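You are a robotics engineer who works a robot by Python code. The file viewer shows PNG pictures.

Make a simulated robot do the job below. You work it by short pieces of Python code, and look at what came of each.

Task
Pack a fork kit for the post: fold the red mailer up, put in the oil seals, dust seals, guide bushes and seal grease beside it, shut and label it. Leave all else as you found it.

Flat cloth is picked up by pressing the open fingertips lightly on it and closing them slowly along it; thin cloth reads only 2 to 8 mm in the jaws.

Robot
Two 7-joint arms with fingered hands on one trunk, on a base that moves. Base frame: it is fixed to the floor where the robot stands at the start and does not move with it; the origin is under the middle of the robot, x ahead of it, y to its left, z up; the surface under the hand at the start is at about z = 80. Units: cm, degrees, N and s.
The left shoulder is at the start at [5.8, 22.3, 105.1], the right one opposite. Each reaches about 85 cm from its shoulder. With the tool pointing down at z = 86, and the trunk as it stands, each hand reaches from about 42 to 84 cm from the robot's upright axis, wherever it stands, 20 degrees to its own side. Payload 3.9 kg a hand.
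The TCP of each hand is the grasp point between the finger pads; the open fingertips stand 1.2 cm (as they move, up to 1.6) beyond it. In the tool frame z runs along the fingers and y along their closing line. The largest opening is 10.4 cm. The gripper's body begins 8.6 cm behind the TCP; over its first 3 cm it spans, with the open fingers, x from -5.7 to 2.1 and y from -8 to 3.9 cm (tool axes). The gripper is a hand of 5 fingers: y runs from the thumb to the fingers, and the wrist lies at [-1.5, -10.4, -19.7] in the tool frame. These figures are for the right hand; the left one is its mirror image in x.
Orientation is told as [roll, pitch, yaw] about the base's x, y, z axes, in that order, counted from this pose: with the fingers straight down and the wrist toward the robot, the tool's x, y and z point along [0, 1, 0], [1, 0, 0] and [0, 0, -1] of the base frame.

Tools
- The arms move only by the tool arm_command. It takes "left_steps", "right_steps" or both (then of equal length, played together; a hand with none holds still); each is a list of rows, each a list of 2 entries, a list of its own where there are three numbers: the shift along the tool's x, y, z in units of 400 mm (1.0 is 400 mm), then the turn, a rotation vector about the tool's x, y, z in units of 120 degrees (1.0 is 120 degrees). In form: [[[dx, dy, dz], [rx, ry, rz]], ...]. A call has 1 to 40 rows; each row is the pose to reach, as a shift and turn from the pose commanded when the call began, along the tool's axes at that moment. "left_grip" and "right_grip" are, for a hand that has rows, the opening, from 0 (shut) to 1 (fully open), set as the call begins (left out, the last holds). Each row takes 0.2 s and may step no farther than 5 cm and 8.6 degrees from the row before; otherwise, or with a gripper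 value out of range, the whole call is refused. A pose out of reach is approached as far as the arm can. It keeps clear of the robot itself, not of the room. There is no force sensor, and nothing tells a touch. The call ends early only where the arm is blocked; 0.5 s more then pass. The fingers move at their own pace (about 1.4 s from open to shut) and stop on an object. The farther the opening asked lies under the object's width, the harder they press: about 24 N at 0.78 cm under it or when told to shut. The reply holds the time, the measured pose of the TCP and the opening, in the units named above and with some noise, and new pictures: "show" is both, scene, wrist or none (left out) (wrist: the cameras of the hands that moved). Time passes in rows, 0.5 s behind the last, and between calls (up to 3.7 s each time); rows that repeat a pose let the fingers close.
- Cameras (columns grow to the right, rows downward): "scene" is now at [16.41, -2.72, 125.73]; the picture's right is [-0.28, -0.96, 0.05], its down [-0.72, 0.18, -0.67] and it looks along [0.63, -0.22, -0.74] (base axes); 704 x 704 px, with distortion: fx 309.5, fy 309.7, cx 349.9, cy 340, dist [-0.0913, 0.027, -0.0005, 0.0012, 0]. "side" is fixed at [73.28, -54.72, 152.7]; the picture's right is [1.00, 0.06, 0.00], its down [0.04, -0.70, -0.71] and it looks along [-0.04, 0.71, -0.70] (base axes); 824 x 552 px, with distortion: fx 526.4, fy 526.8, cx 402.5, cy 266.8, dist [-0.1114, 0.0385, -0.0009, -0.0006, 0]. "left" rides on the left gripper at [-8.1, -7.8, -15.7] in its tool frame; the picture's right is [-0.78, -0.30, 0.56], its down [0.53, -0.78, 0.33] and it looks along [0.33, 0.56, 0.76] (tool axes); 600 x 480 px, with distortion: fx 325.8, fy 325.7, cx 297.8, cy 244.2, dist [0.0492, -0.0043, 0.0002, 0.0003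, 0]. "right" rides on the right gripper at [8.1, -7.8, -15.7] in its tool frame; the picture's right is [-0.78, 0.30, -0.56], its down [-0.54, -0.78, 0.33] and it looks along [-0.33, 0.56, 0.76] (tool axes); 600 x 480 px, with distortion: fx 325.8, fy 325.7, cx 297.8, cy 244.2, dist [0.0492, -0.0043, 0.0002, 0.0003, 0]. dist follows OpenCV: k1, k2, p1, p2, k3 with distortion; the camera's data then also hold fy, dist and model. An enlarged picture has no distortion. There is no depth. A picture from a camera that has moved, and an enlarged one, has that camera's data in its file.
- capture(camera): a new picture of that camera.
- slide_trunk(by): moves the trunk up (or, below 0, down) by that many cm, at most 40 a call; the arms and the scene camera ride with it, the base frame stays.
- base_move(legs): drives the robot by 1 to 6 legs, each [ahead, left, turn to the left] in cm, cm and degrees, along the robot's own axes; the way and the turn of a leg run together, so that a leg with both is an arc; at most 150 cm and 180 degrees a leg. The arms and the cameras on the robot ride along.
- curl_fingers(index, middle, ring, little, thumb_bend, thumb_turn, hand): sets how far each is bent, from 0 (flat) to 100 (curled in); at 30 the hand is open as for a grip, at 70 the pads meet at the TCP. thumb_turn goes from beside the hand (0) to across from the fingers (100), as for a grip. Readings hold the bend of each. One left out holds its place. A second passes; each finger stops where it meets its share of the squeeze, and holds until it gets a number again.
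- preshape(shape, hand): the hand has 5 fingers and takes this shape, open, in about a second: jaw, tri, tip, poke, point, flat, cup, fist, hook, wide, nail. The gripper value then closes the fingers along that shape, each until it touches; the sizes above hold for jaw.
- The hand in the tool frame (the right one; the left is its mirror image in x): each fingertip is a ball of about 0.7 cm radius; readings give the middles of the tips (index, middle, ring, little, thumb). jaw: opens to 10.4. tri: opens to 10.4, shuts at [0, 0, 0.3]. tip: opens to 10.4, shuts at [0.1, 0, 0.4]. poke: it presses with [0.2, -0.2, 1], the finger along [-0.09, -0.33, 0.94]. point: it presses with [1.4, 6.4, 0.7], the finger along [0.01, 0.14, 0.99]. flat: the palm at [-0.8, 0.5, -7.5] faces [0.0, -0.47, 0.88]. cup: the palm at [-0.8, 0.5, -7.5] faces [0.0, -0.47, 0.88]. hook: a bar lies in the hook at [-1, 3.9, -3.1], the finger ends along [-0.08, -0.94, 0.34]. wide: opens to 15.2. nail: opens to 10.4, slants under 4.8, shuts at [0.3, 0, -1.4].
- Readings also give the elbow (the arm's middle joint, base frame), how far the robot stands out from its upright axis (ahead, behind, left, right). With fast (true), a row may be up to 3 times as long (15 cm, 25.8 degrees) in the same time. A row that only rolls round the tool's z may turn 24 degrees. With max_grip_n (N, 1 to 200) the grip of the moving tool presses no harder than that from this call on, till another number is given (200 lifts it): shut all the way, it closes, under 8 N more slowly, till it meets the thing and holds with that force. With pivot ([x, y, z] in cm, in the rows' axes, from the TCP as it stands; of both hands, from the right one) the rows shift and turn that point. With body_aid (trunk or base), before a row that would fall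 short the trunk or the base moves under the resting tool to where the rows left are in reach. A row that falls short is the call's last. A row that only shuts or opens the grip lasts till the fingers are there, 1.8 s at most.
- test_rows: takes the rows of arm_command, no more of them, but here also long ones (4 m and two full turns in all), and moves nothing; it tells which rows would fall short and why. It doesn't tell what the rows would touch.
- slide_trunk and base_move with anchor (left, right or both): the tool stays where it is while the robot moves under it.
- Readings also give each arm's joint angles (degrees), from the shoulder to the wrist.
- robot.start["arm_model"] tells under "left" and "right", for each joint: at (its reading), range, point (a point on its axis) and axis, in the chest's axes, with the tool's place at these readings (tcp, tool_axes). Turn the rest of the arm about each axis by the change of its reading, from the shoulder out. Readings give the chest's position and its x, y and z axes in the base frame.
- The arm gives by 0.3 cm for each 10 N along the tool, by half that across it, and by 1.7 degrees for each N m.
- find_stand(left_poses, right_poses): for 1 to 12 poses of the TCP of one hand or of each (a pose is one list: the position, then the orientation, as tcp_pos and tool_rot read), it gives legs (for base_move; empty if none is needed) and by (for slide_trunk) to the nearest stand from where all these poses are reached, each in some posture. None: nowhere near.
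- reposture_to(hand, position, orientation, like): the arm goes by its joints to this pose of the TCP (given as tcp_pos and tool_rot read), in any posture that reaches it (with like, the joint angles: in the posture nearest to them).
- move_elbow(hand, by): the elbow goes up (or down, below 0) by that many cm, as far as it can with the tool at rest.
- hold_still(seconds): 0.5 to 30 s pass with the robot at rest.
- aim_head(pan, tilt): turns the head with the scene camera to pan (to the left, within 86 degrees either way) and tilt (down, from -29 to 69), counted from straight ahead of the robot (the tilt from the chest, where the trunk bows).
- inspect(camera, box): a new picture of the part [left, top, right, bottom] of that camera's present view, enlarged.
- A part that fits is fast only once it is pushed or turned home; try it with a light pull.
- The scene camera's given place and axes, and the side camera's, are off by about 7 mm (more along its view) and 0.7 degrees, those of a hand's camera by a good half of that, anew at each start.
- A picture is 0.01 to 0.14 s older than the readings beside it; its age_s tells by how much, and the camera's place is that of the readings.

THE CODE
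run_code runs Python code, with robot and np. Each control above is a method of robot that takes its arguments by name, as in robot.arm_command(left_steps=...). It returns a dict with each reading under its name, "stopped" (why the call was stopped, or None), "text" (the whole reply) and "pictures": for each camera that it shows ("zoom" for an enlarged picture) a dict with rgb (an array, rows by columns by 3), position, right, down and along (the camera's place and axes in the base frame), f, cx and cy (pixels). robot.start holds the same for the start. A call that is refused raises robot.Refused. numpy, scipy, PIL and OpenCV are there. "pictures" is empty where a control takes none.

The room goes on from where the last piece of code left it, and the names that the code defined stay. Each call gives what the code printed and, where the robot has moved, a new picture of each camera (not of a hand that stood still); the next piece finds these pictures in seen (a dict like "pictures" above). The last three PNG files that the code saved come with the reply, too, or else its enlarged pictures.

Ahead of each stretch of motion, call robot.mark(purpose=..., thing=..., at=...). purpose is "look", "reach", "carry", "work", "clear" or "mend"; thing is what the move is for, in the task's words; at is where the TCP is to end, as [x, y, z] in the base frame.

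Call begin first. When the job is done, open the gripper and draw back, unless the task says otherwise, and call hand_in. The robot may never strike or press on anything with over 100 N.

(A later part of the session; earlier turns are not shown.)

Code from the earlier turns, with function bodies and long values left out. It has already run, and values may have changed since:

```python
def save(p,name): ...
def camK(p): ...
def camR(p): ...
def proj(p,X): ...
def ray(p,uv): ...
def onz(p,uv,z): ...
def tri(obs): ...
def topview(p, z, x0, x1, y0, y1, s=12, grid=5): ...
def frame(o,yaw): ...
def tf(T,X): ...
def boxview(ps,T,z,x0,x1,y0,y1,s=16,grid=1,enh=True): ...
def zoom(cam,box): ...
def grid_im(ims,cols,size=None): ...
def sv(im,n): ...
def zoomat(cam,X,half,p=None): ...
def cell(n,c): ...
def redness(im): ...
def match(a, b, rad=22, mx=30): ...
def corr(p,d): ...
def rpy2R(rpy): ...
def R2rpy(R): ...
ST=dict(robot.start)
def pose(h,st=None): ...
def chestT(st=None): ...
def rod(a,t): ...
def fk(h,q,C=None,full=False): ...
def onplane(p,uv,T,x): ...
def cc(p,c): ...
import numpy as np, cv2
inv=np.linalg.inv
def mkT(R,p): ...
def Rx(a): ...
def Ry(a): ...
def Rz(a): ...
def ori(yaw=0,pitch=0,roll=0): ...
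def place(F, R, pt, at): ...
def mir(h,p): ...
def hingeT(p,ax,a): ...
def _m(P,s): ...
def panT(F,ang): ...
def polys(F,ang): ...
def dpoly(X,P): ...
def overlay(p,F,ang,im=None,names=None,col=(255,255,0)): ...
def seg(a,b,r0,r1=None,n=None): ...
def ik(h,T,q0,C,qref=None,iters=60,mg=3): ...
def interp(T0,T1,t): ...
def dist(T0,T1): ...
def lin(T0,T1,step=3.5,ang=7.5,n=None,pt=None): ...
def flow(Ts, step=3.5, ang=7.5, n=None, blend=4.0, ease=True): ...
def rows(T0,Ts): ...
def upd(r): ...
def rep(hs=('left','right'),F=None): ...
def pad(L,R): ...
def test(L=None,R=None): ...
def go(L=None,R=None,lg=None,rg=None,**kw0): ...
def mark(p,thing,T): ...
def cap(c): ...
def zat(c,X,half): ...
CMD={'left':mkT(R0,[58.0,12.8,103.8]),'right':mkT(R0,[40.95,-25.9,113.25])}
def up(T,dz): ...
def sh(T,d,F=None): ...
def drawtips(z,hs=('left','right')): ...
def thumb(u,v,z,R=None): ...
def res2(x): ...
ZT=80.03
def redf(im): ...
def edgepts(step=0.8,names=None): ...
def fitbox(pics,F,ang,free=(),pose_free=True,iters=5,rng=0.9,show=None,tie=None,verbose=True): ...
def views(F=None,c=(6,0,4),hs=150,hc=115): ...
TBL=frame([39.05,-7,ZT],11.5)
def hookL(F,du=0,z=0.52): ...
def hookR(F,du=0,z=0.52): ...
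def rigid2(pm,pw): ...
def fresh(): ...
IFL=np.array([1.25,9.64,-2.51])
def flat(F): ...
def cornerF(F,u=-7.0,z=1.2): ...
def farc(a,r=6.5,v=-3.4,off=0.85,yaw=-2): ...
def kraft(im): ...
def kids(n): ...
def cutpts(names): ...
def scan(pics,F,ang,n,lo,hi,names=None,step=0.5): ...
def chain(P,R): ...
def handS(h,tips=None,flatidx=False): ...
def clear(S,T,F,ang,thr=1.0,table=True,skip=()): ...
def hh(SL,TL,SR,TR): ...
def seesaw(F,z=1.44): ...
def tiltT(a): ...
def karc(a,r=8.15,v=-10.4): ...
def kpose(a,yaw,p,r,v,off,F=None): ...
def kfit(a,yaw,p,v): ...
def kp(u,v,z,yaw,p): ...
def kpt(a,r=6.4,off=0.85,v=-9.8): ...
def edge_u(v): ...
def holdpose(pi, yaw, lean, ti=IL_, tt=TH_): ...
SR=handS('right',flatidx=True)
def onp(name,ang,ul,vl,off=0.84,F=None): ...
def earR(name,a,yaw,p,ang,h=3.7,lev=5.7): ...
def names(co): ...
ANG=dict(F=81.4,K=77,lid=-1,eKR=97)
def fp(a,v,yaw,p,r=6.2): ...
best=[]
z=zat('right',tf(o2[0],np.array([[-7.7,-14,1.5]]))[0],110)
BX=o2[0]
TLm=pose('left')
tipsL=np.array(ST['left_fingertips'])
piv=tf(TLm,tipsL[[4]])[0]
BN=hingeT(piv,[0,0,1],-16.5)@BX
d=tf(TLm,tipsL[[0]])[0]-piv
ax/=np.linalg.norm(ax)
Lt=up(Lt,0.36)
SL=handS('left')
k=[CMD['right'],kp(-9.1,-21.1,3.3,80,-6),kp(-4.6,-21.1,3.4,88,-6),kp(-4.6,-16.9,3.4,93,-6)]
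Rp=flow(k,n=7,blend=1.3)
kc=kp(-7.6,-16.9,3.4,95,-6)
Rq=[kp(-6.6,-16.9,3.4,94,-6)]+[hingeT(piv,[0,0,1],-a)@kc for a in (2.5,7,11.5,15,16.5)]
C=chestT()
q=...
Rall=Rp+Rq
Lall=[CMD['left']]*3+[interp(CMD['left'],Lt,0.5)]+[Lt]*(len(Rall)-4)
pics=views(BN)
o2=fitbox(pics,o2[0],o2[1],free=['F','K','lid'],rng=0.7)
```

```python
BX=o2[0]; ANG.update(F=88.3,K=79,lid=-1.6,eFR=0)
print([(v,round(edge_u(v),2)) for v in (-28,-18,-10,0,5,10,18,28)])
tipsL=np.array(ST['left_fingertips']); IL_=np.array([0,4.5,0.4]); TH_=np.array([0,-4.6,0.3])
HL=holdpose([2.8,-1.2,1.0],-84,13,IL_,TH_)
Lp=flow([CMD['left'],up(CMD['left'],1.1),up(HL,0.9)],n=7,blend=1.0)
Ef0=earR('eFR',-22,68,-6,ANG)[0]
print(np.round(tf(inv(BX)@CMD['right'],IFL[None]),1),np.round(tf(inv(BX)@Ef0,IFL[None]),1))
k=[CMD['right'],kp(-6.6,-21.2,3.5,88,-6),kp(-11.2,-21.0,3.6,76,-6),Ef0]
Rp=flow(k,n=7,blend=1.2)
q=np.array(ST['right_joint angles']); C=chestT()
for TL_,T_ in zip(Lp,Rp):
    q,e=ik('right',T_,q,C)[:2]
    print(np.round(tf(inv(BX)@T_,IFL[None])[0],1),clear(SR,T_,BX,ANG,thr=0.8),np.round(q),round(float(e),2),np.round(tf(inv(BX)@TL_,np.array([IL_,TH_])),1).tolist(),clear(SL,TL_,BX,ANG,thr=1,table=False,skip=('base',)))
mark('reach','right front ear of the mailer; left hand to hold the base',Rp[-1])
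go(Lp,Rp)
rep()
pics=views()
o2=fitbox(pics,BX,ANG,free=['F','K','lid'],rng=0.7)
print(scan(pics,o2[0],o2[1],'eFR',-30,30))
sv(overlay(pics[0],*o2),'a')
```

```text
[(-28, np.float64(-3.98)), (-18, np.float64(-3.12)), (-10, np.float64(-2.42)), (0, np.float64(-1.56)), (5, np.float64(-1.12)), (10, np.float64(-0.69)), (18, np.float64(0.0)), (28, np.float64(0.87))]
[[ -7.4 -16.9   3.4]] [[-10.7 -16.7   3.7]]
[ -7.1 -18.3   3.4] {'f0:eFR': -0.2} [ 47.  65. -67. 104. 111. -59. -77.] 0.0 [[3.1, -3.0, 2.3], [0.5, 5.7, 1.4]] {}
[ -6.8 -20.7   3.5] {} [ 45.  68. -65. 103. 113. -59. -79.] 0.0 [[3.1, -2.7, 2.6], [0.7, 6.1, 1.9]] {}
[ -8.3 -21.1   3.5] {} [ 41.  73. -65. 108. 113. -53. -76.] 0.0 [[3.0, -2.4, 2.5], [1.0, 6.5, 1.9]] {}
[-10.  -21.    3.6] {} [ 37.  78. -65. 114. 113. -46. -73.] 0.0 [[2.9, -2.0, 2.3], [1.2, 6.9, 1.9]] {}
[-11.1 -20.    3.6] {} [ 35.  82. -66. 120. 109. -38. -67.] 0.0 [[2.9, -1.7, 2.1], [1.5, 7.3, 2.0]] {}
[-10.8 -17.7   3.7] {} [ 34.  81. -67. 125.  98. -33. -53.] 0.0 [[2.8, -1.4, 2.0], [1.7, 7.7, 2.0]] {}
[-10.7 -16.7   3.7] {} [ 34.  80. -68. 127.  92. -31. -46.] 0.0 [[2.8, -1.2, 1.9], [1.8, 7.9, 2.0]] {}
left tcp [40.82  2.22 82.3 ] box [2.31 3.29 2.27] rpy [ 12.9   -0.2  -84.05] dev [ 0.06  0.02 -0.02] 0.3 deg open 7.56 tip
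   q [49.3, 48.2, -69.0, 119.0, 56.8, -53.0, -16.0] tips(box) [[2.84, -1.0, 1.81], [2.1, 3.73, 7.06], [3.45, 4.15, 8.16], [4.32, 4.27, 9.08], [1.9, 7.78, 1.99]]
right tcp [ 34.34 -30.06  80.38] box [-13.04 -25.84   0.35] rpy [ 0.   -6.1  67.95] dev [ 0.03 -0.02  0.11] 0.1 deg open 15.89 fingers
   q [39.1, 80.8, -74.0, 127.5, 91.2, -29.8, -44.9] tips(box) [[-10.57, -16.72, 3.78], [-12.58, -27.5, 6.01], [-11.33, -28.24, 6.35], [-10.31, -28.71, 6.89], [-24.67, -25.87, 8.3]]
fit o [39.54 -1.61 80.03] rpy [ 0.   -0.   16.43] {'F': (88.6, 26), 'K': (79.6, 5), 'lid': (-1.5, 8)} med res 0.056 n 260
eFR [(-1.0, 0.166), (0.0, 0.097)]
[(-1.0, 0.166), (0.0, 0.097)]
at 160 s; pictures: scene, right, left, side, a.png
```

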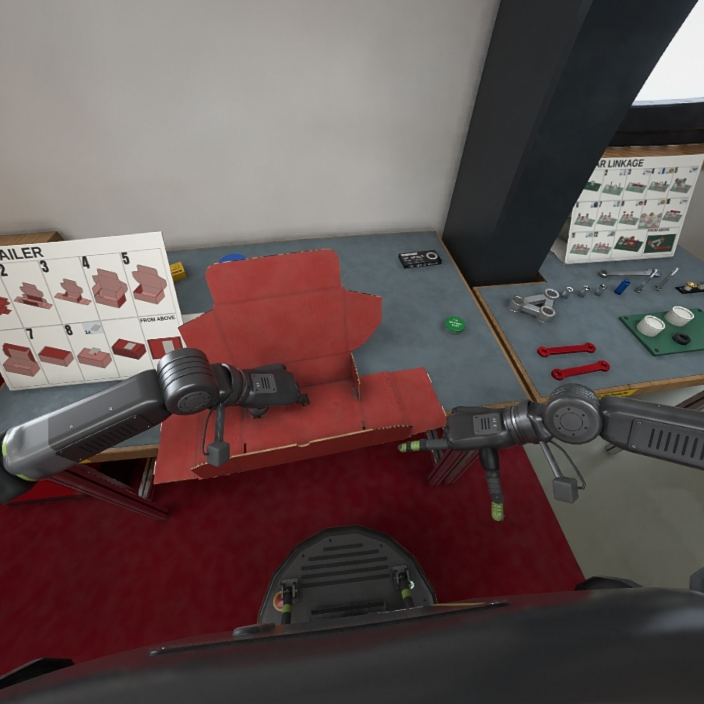

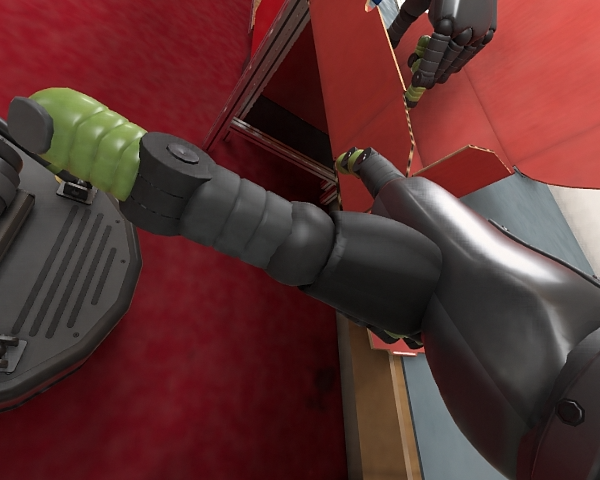

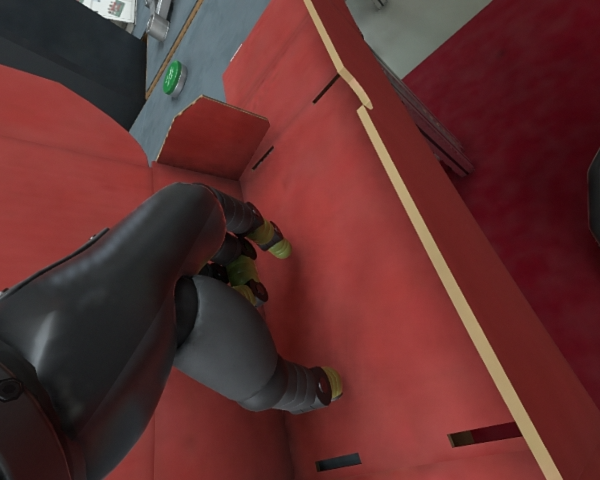

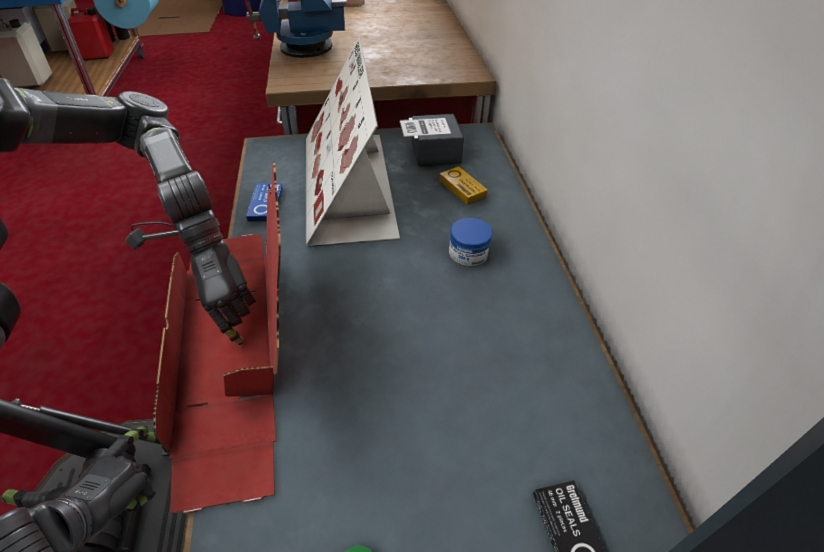

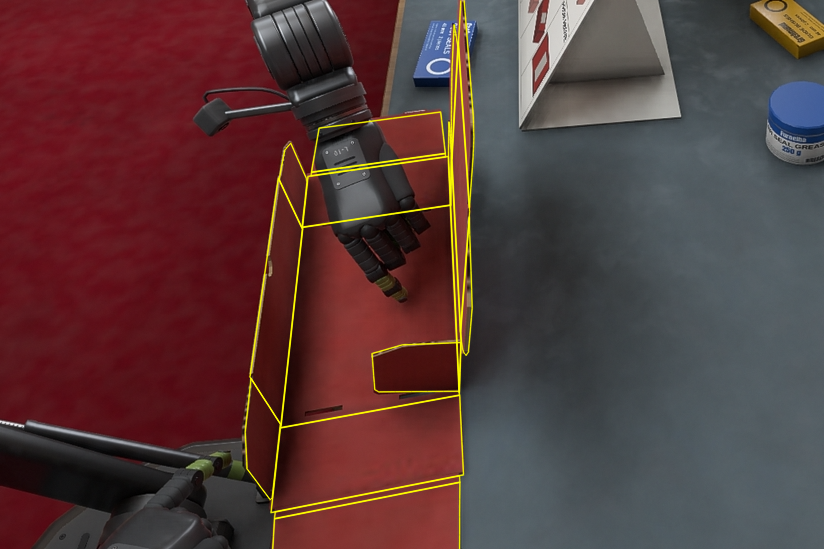

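```python
BX=o2[0]; ANG.update(F=88.6,K=79.6,lid=-1.5)
HLp=up(HL,-1.02)
Ea=[earR('eFR',a,y,p,ANG,h=h,lev=6.2)[0] for a,y,p,h in [(-14,68,-6,3.6),(-6,68,-6,3.6),(4,68,-6,3.5),(18,68,-6,3.4),(32,69,-6,3.3),(44,70,-6,3.3)]]
Lq=[up(HL,-0.1),HLp]+[HLp]*4
mark('work','right front ear of the mailer',Ea[-1])
go(Lq,Ea)
rep()
pics=views()
o2=fitbox(pics,BX,dict(ANG,eFR=42),free=['F','K','lid'],rng=0.9)
print(scan(pics,o2[0],o2[1],'eFR',0,60))
sv(overlay(pics[0],*o2),'a')
```

```text
left tcp [40.85  2.02 81.43] box [2.28 3.11 1.4 ] rpy [ 13.7   -0.1  -83.93] dev [ 0.04 -0.18  1.03] 0.7 deg open 7.55 tip
   q [48.1, 47.5, -69.5, 118.0, 54.9, -51.9, -16.3] tips(box) [[2.82, -1.21, 0.96], [2.01, 3.53, 6.19], [3.33, 3.95, 7.3], [4.19, 4.08, 8.23], [1.89, 7.74, 1.06]]
right tcp [ 40.89 -28.14  79.8 ] box [ -6.21 -25.83  -0.23] rpy [-0.1  -6.   69.97] dev [-0.1   0.16 -0.25] 0.1 deg open 15.94 fingers
   q [45.6, 70.2, -72.5, 114.6, 98.0, -38.4, -50.6] tips(box) [[-3.94, -17.12, 2.87], [-5.7, -27.47, 5.43], [-4.42, -28.16, 5.78], [-3.38, -28.59, 6.32], [-17.83, -26.26, 7.71]]
fit o [39.54 -1.56 80.03] rpy [ 0.   -0.   16.45] {'F': (89.1, 50), 'K': (79.7, 4), 'lid': (-1.7, 10)} med res 0.050 n 284
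eFR [(50.0, 0.067), (52.5, 0.102)]
[(50.0, 0.067), (52.5, 0.102)]
at 162 s; pictures: scene, right, left, side, a.png
```

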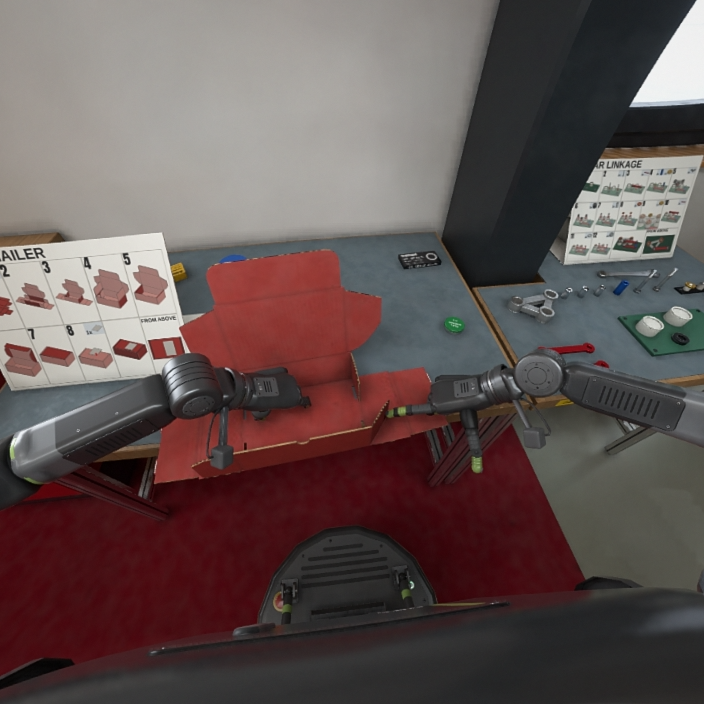

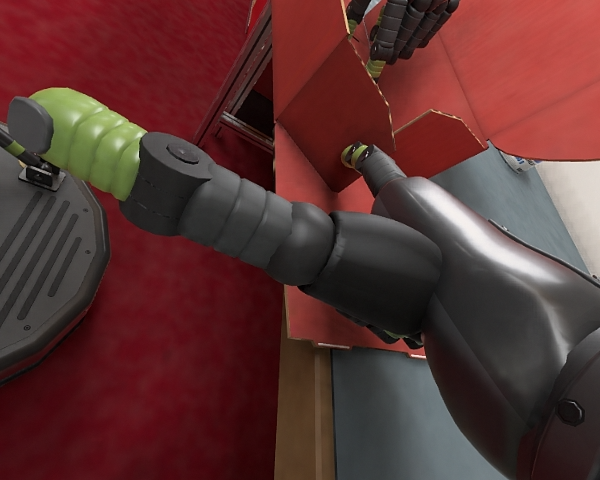

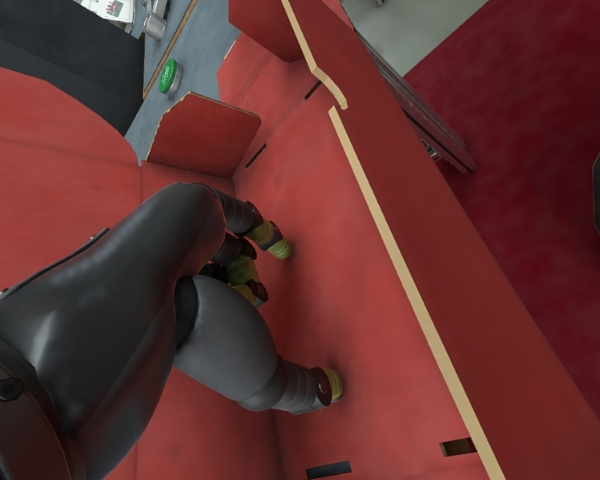

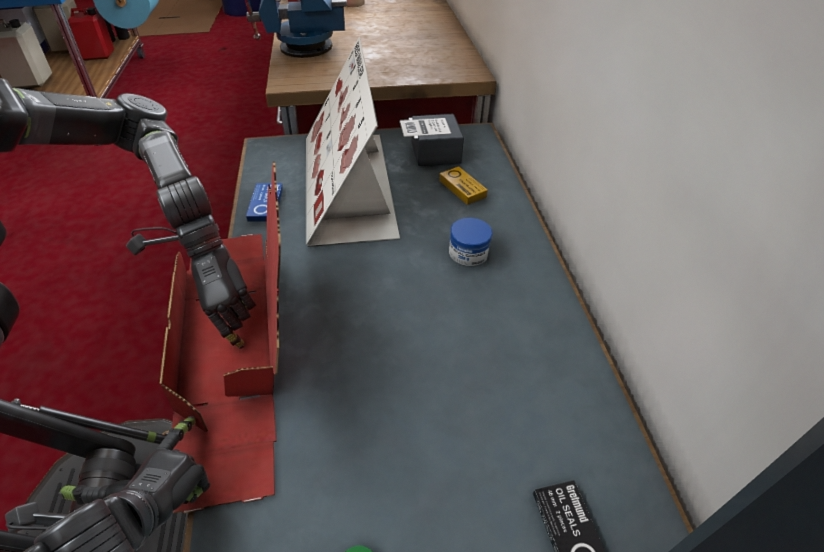

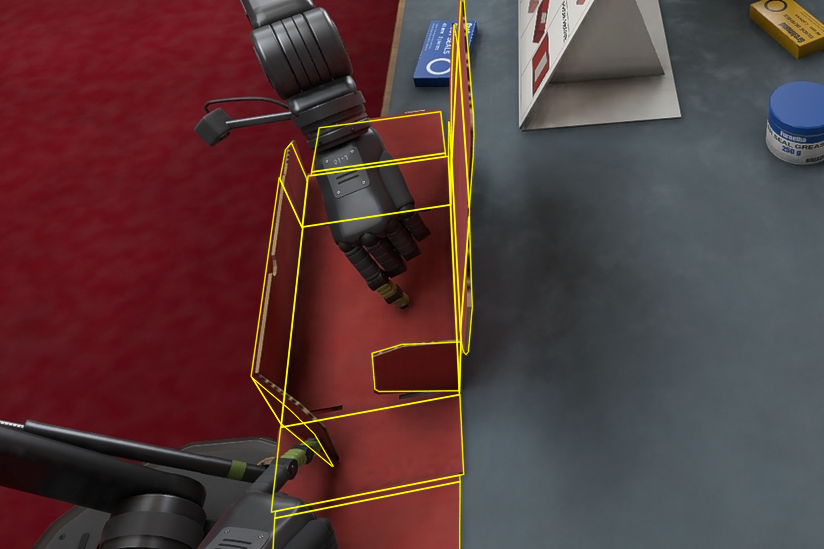

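```python
Ea=[earR('eFR',a,y,p,ANG,h=h,lev=6.0)[0] for a,y,p,h in [(60,73,-6,3.2),(78,77,-6,3.1),(95,81,-6,3.0),(108,84,-6,2.8),(117,86,-6,2.7),(120,87,-6,2.6)]]
go([CMD['left']]*len(Ea),Ea)
rep()
pics=views()
o2=fitbox(pics,BX,dict(ANG,eFR=124),free=['F','K','lid'],rng=0.9)
print(scan(pics,o2[0],o2[1],'eFR',100,150))
sv(overlay(pics[0],*o2),'a'); sv(cap('left')['rgb'],'b')
```

```text
left tcp [40.71  2.08 81.36] box [2.17 3.2  1.33] rpy [ 13.3    0.1  -84.33] dev [-0.08 -0.08  0.96] 0.4 deg open 7.02 tip
   q [48.3, 47.6, -69.6, 118.0, 55.3, -52.0, -16.7] tips(box) [[2.66, -1.37, 0.98], [1.93, 3.61, 6.12], [3.26, 4.03, 7.23], [4.13, 4.14, 8.15], [1.77, 7.86, 1.11]]
right tcp [ 43.75 -20.13  79.32] box [ -1.2  -18.96  -0.71] rpy [ 0.1  -6.   86.77] dev [ 0.16 -0.08 -0.08] 0.2 deg open 15.81 fingers
   q [52.2, 51.3, -72.1, 101.4, 100.0, -53.6, -59.9] tips(box) [[-2.31, -9.1, 3.81], [-0.22, -20.38, 4.95], [1.21, -20.67, 5.29], [2.32, -20.78, 5.83], [-12.18, -22.73, 7.26]]
fit o [39.53 -1.58 80.03] rpy [ 0.   -0.   16.41] {'F': (84.1, 45), 'K': (79.7, 3), 'lid': (-1.7, 8)} med res 0.053 n 267
eFR [(127.5, 0.094), (125.0, 0.109)]
[(127.5, 0.094), (125.0, 0.109)]
at 165 s; pictures: scene, right, left, side, a.png, b.png
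```

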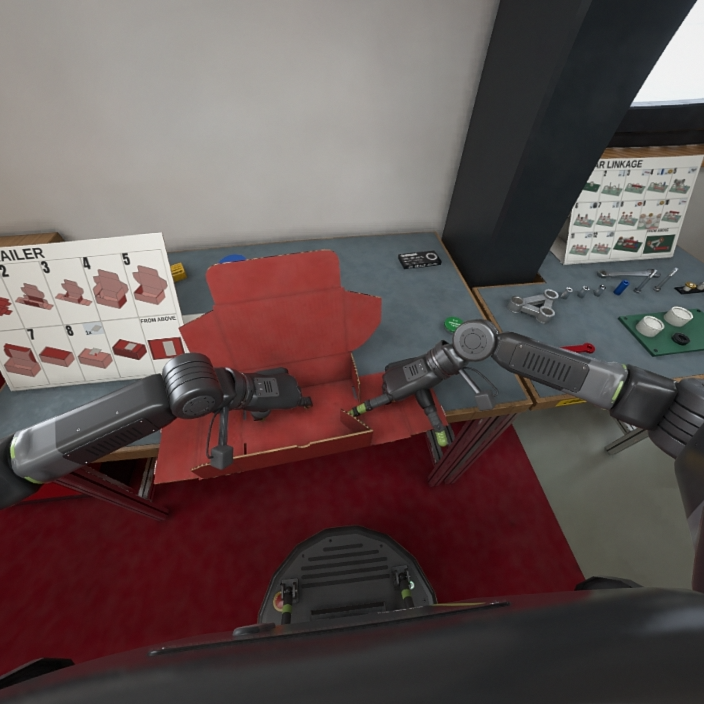

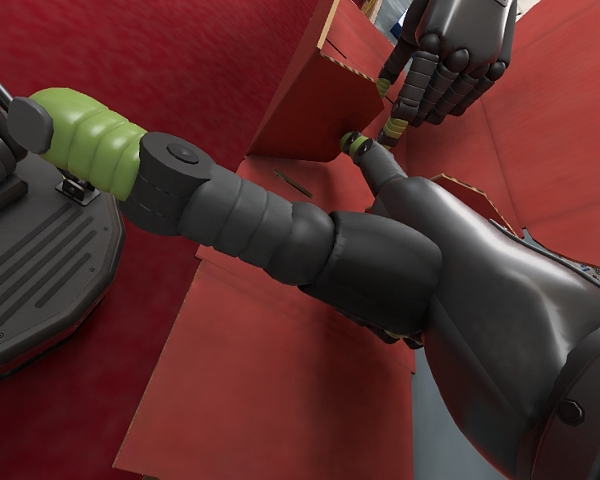

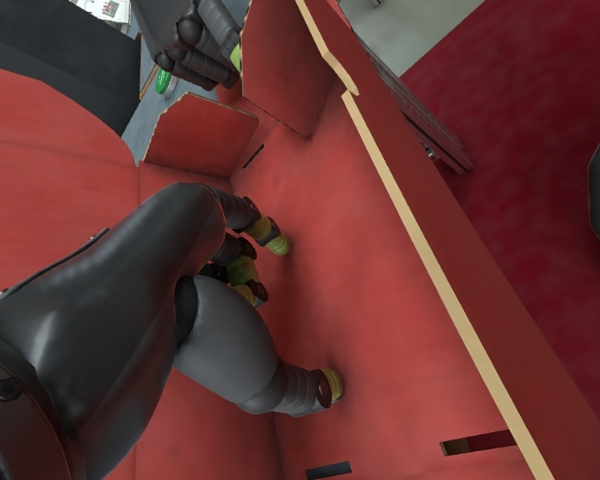

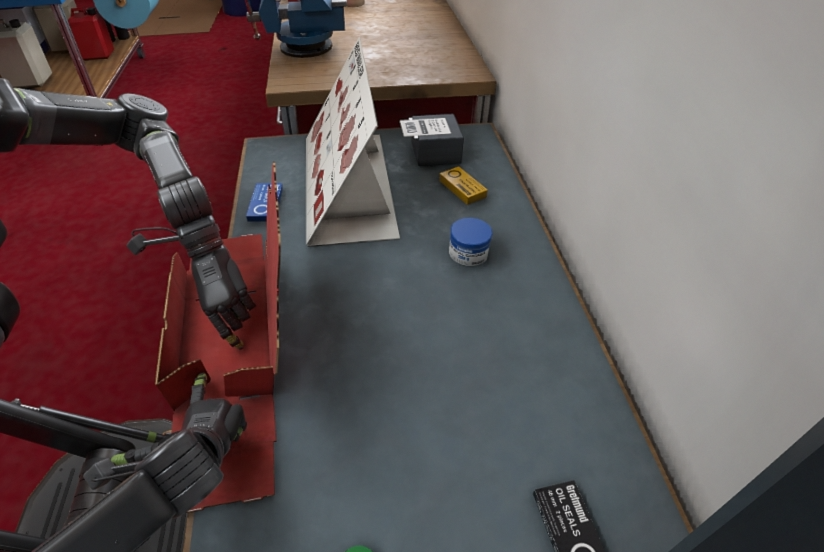

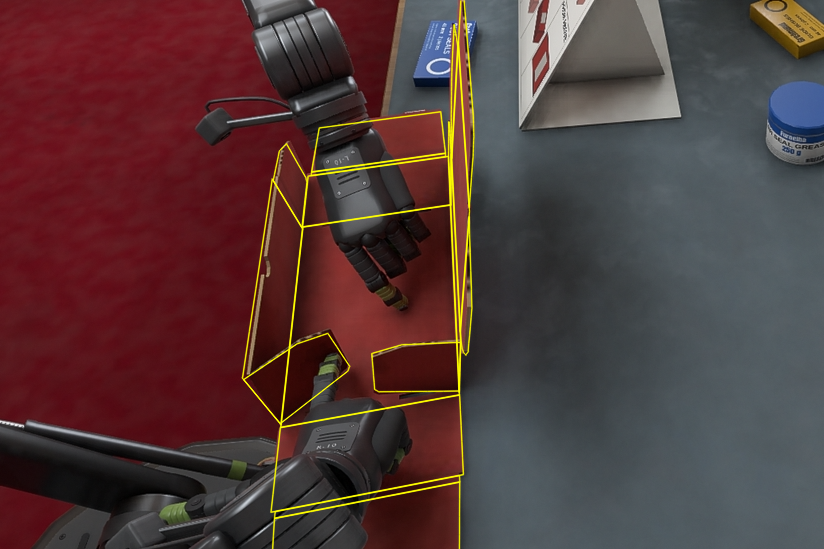

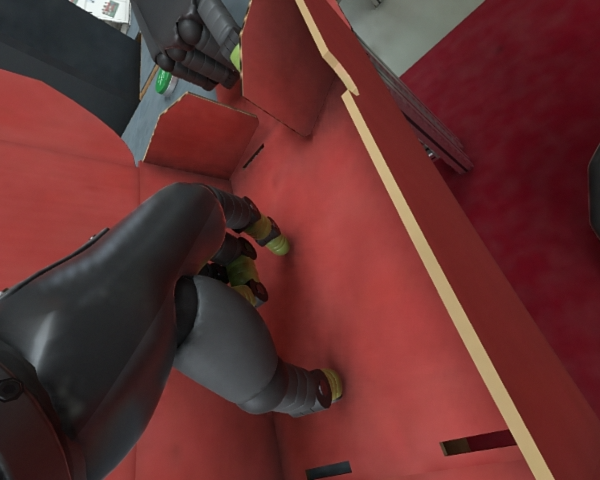

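```python
BX=o2[0]; ANG.update(F=84,K=79.7,lid=-1.7,eFR=92,eKR=95)
def sp(a,r,u,yaw,p,off=0.76):
    a=np.radians(a); return kp(u,-12.02-r*np.cos(a)-(off+0.11)*np.sin(a),0.11+r*np.sin(a)-(off+0.11)*np.cos(a),yaw,p)
k=[CMD['right'],kp(-1.9,-14.2,2.4,84,-7),kp(-5.5,-16.8,2.8,70,-10),kp(-10.2,-18.0,2.4,52,-16),kp(-10.0,-18.2,-2.0,42,-22),kp(-6.0,-18.2,-2.0,42,-24)]
Rp=flow(k,n=11,blend=1.4)
lift=[(4,6.2,-6.0,42,-24),(20,6.3,-5.8,46,-24),(36,6.9,-5.0,53,-24),(50,8.4,-3.8,60,-24),(62,10.2,-2.6,67,-25),(73,11.6,-1.6,74,-27),(83,12.4,-1.0,81,-29),(89,12.6,-0.8,85,-31)]
Rl=[sp(*x) for x in lift]
q=np.array(ST['right_joint angles']); C=chestT()
for i,T_ in enumerate(Rp+Rl):
    q,e=ik('right',T_,q,C)[:2]
    A=dict(ANG,SR=lift[i-len(Rp)][0]) if i>=len(Rp) else ANG
    print(np.round(tf(inv(BX)@T_,IFL[None])[0],1),clear(SR,T_,BX,A,thr=1.0),np.round(q),round(float(e),2))
r=test([CMD['left']]*(len(Rp)+len(Rl)),Rp+Rl)
```

```text
[ -2.  -11.2   2.7] {'f0:eFR': -0.9} [ 51.  54. -70. 101. 102. -54. -62.] 0.0
[ -2.1 -14.    2.5] {'f1:IR': 0.8} [ 48.  57. -68. 101. 105. -53. -66.] 0.0
[ -3.6 -15.4   2.6] {'f1:IR': 0.8} [ 43.  64. -67. 107. 105. -46. -63.] 0.0
[ -5.1 -16.5   2.8] {'f1:IR': 0.8} [ 38.  70. -67. 113. 104. -38. -60.] 0.0
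[ -6.6 -17.    2.7] {'f1:IR': 0.6, 'f2:IR': 0.7} [ 33.  75. -68. 118. 103. -28. -58.] 0.0
[ -8.1 -17.4   2.6] {} [ 29.  79. -70. 122. 101. -17. -55.] 0.0
[ -9.7 -17.8   2.4] {} [ 24.  82. -73. 126.  93.  -6. -48.] 0.0
[-10.1 -18.    0.8] {} [ 22.  81. -78. 125. 101.   5. -57.] 0.0
[ -9.8 -18.2  -1.5] {} [ 17.  77. -80. 120.  93.  15. -50.] 0.0
[ -7.2 -18.2  -2. ] {'f0:SR': 0.2, 'f0:PR': 0.5, 'f0:IR': 0.8} [ 19.  73. -79. 116.  88.  14. -44.] 0.0
[ -6.  -18.2  -2. ] {'f0:SR': -0.4, 'f0:PR': -0.2, 'f0:IR': -0.1, 'f3:IR': 0.8, 'palm:IR': 0.6} [ 20.  72. -78. 115.  86.  13. -41.] 0.0
[ -6.  -18.3  -0.3] {'f0:SR': -0.9, 'f0:PR': -0.7, 'f0:IR': -0.3, 'f3:IR': 0.8, 'palm:IR': 0.8} [ 20.  74. -77. 118.  91.  12. -45.] 0.0
[ -5.8 -18.2   1.4] {'f0:SR': -0.7, 'f0:PR': -0.8, 'f0:IR': -0.8, 'palm:IR': 0.8} [ 30.  76. -84. 118.  73.  10. -25.] 0.0
[ -5.  -18.1   3.5] {'f0:SR': -0.1, 'f0:PR': -0.2, 'f0:IR': -0.2, 'f3:table': 0.7} [  62.   76. -112.  116.   37.   12.   15.] 0.01
[ -3.8 -18.1   6. ] {'f0:SR': 0.3, 'f0:PR': 0.1, 'f0:IR': 0.1} [  78.   75. -122.  113.    5.   17.   49.] 0.0
[ -2.6 -17.6   8.7] {'f0:IR': 0.1} [  80.   73. -117.  109.  -12.   26.   68.] 0.0
[ -1.6 -16.2  10.9] {'f0:IR': 0.1} [  78.   68. -109.  104.  -18.   35.   74.] 0.0
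[ -1.  -14.4  12.3] {'f0:IR': 0.1} [  76.   63. -104.   99.  -20.   43.   76.] 0.0
[ -0.8 -13.1  12.7] {'f0:IR': 0.1} [  73.   59. -100.   95.  -21.   47.   75.] 0.0
every row is in reach
left fingertips at the last pose, as now bent (base frame): [[42.5, -2.0, 80.2], [40.4, 2.6, 85.2], [41.5, 3.4, 86.4], [42.4, 3.8, 87.3], [39.0, 6.5, 80.2]]
right fingertips at the last pose, as now bent (base frame): [[41.8, -14.3, 93.7], [46.8, -24.2, 90.2], [48.3, -24.3, 90.4], [49.4, -24.3, 90.9], [35.9, -30.3, 91.0]]
at 165 s; pictures: scene, side
```

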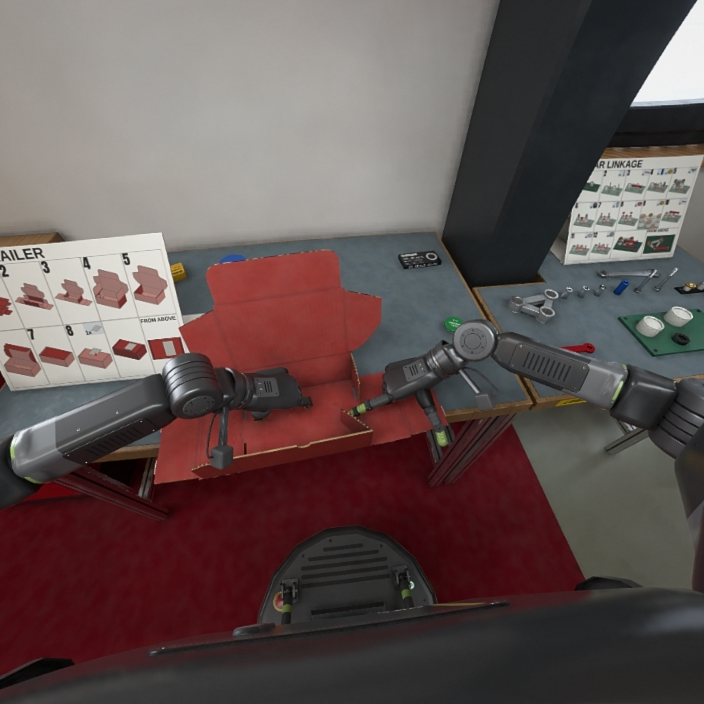

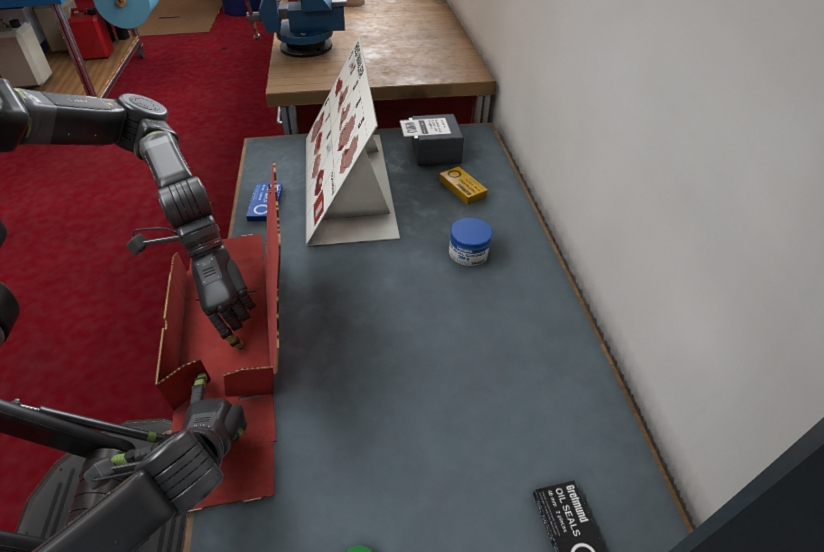

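```python
k=[CMD['right'],kp(-1.9,-14.2,2.6,84,-6),kp(-5.5,-16.6,3.5,70,-9),kp(-10.3,-17.8,2.8,52,-16),kp(-10.1,-18.0,-2.5,42,-22),kp(-6.0,-18.0,-2.5,41,-25)]
Rp=flow(k,n=11,blend=1.4)
lift=[(4,6.0,-6.0,41,-25),(20,6.1,-5.9,44,-25),(36,6.9,-5.4,50,-24),(50,8.4,-4.1,57,-24),(62,10.2,-2.8,65,-25),(73,11.6,-1.7,73,-27),(83,12.4,-1.0,81,-29),(89,12.6,-0.8,85,-31)]
Rl=[sp(*x) for x in lift]
mark('reach','right side wall of the mailer, from under its overhang',Rp[-1])
go([CMD['left']]*len(Rp),Rp)
mark('work','right side wall of the mailer',Rl[-1])
go([CMD['left']]*len(Rl),Rl)
rep()
pics=views()
o2=fitbox(pics,BX,dict(ANG,SR=83,PR=8,IR=8),free=['F','K','lid','SR','IR'],rng=0.9)
sv(overlay(pics[0],*o2),'a'); sv(cap('left')['rgb'],'b')
```

```text
left tcp [40.73  2.01 81.52] box [2.16 3.1  1.49] rpy [ 13.5   -0.2  -84.41] dev [-0.08 -0.16  1.12] 0.6 deg open 7.63 tip
   q [48.3, 47.6, -69.6, 118.0, 55.5, -51.8, -16.9] tips(box) [[2.66, -1.37, 1.18], [1.9, 3.54, 6.28], [3.24, 3.95, 7.39], [4.1, 4.07, 8.32], [1.85, 7.56, 1.21]]
right tcp [ 45.16 -20.96  85.39] box [ -0.08 -20.18   5.36] rpy [ -0.2  -31.1   85.19] dev [ 0.09 -0.02 -0.22] 0.2 deg open 16.15 fingers
   q [81.0, 57.6, -112.2, 94.8, -11.2, 45.4, 67.6] tips(box) [[-0.19, -13.18, 12.15], [0.64, -23.89, 9.91], [2.05, -24.36, 10.14], [3.14, -24.72, 10.61], [-11.44, -26.58, 10.67]]
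fit o [39.55 -1.57 80.03] rpy [ 0.   -0.   16.46] {'F': (84.1, 48), 'K': (79.7, 2), 'lid': (-1.7, 9), 'SR': (86.7, 10), 'IR': (0.4, 18)} med res 0.045 n 269
at 172 s; pictures: scene, right, left, side, a.png, b.png
```

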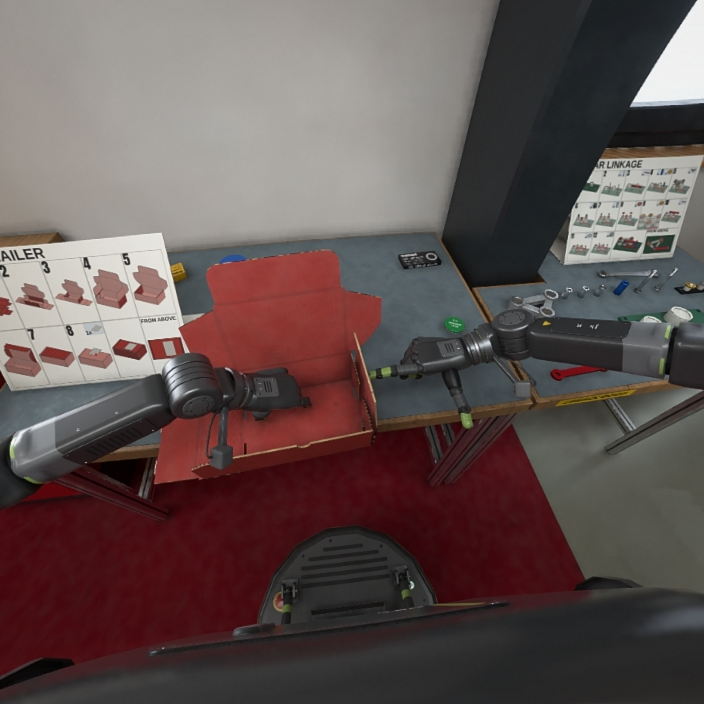

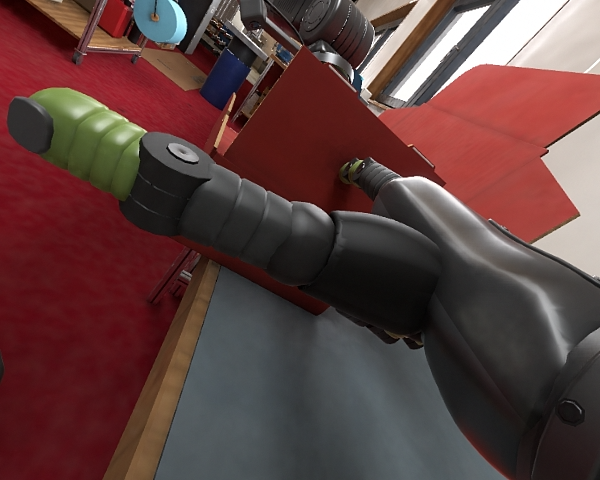

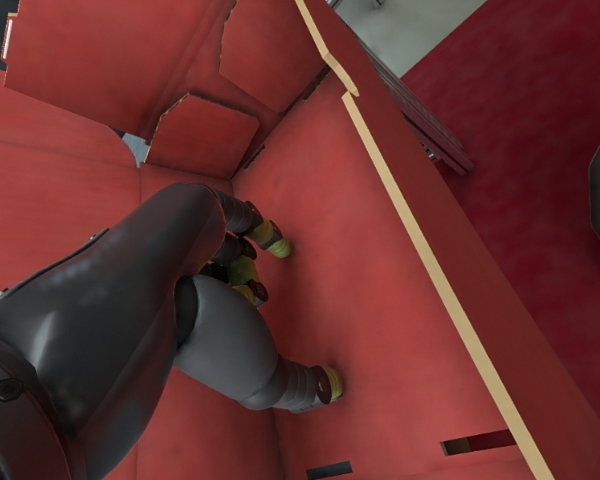

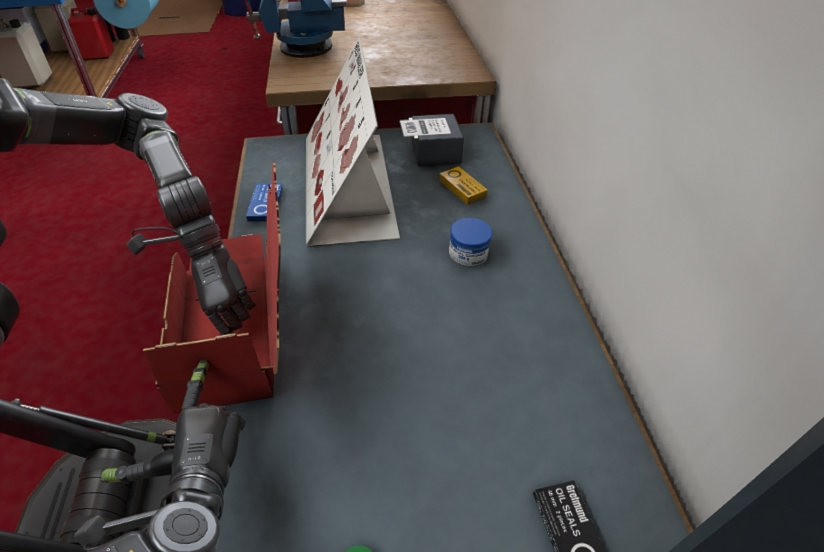

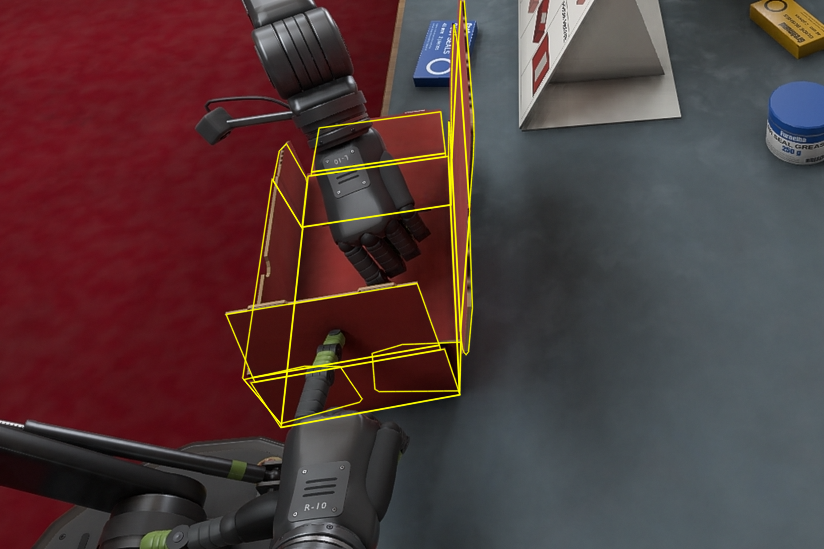

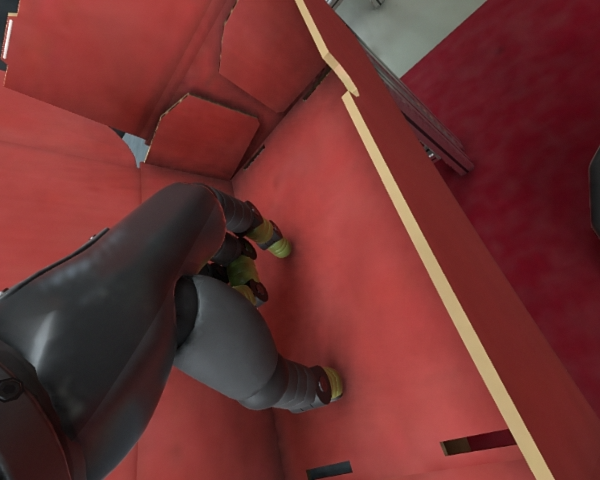

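```python
Rp=[kp(-0.8,-15.6,12.2,86,-32),kp(-0.8,-18.2,11.4,87,-33),kp(-0.8,-20.6,10.6,88,-34),kp(-1.4,-22.8,12.0,89,-36),kp(-2.2,-23.6,15.0,90,-38)]
print(np.round(tf(inv(BX),Rp[-1][:3,3][None]),1))
for T_ in Rp: print(clear(SR,T_,BX,dict(ANG,SR=57),thr=1.0))
mark('reach','right inner flap of the mailer',Rp[-1])
go([CMD['left']]*len(Rp),Rp)
r=upd(robot.preshape(shape='jaw',hand='right'))
rep()
pics=views()
print(scan(pics,BX,dict(ANG,SR=57),'SR',40,80))
o2=fitbox(pics,BX,dict(ANG,SR=58,PR=0,IR=0),free=['F','K','lid','SR','IR'],rng=1.2)
sv(overlay(pics[0],*o2),'a'); sv(cap('left')['rgb'],'b')
```

```text
[[ -1.  -29.7   7.1]]
{'f0:IR': -1.0}
{'f0:IR': -1.0}
{'f0:IR': 0.7}
{}
{}
left tcp [40.75  2.02 81.43] box [2.18 3.11 1.4 ] rpy [ 13.5   -0.   -84.31] dev [-0.06 -0.15  1.03] 0.5 deg open 7.27 tip
   q [48.3, 47.7, -69.5, 118.0, 55.4, -51.9, -16.8] tips(box) [[2.68, -1.1, 1.01], [1.93, 3.52, 6.19], [3.26, 3.94, 7.3], [4.12, 4.05, 8.23], [1.86, 7.57, 1.14]]
right tcp [ 47.06 -30.14  87.12] box [ -0.85 -29.53   7.09] rpy [  0.   -37.7   90.19] dev [0.1  0.13 0.  ] 0.4 deg open 9.99 jaw
   q [77.6, 61.6, -108.1, 78.9, -8.4, 71.7, 61.1] tips(box) [[-1.47, -24.71, 10.47], [0.17, -25.37, 9.88], [1.83, -25.54, 10.07], [3.57, -26.6, 11.17], [-1.55, -34.33, 3.39]]
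SR [(55.0, 0.304), (54.5, 0.083)]
[(55.0, 0.304), (54.5, 0.083)]
fit o [39.54 -1.57 80.03] rpy [ 0.   -0.   16.44] {'F': (84.2, 45), 'K': (79.8, 3), 'lid': (-1.9, 10), 'SR': (53.6, 16), 'IR': (2.8, 14)} med res 0.043 n 263
at 174 s; pictures: scene, right, left, side, a.png, b.png
```

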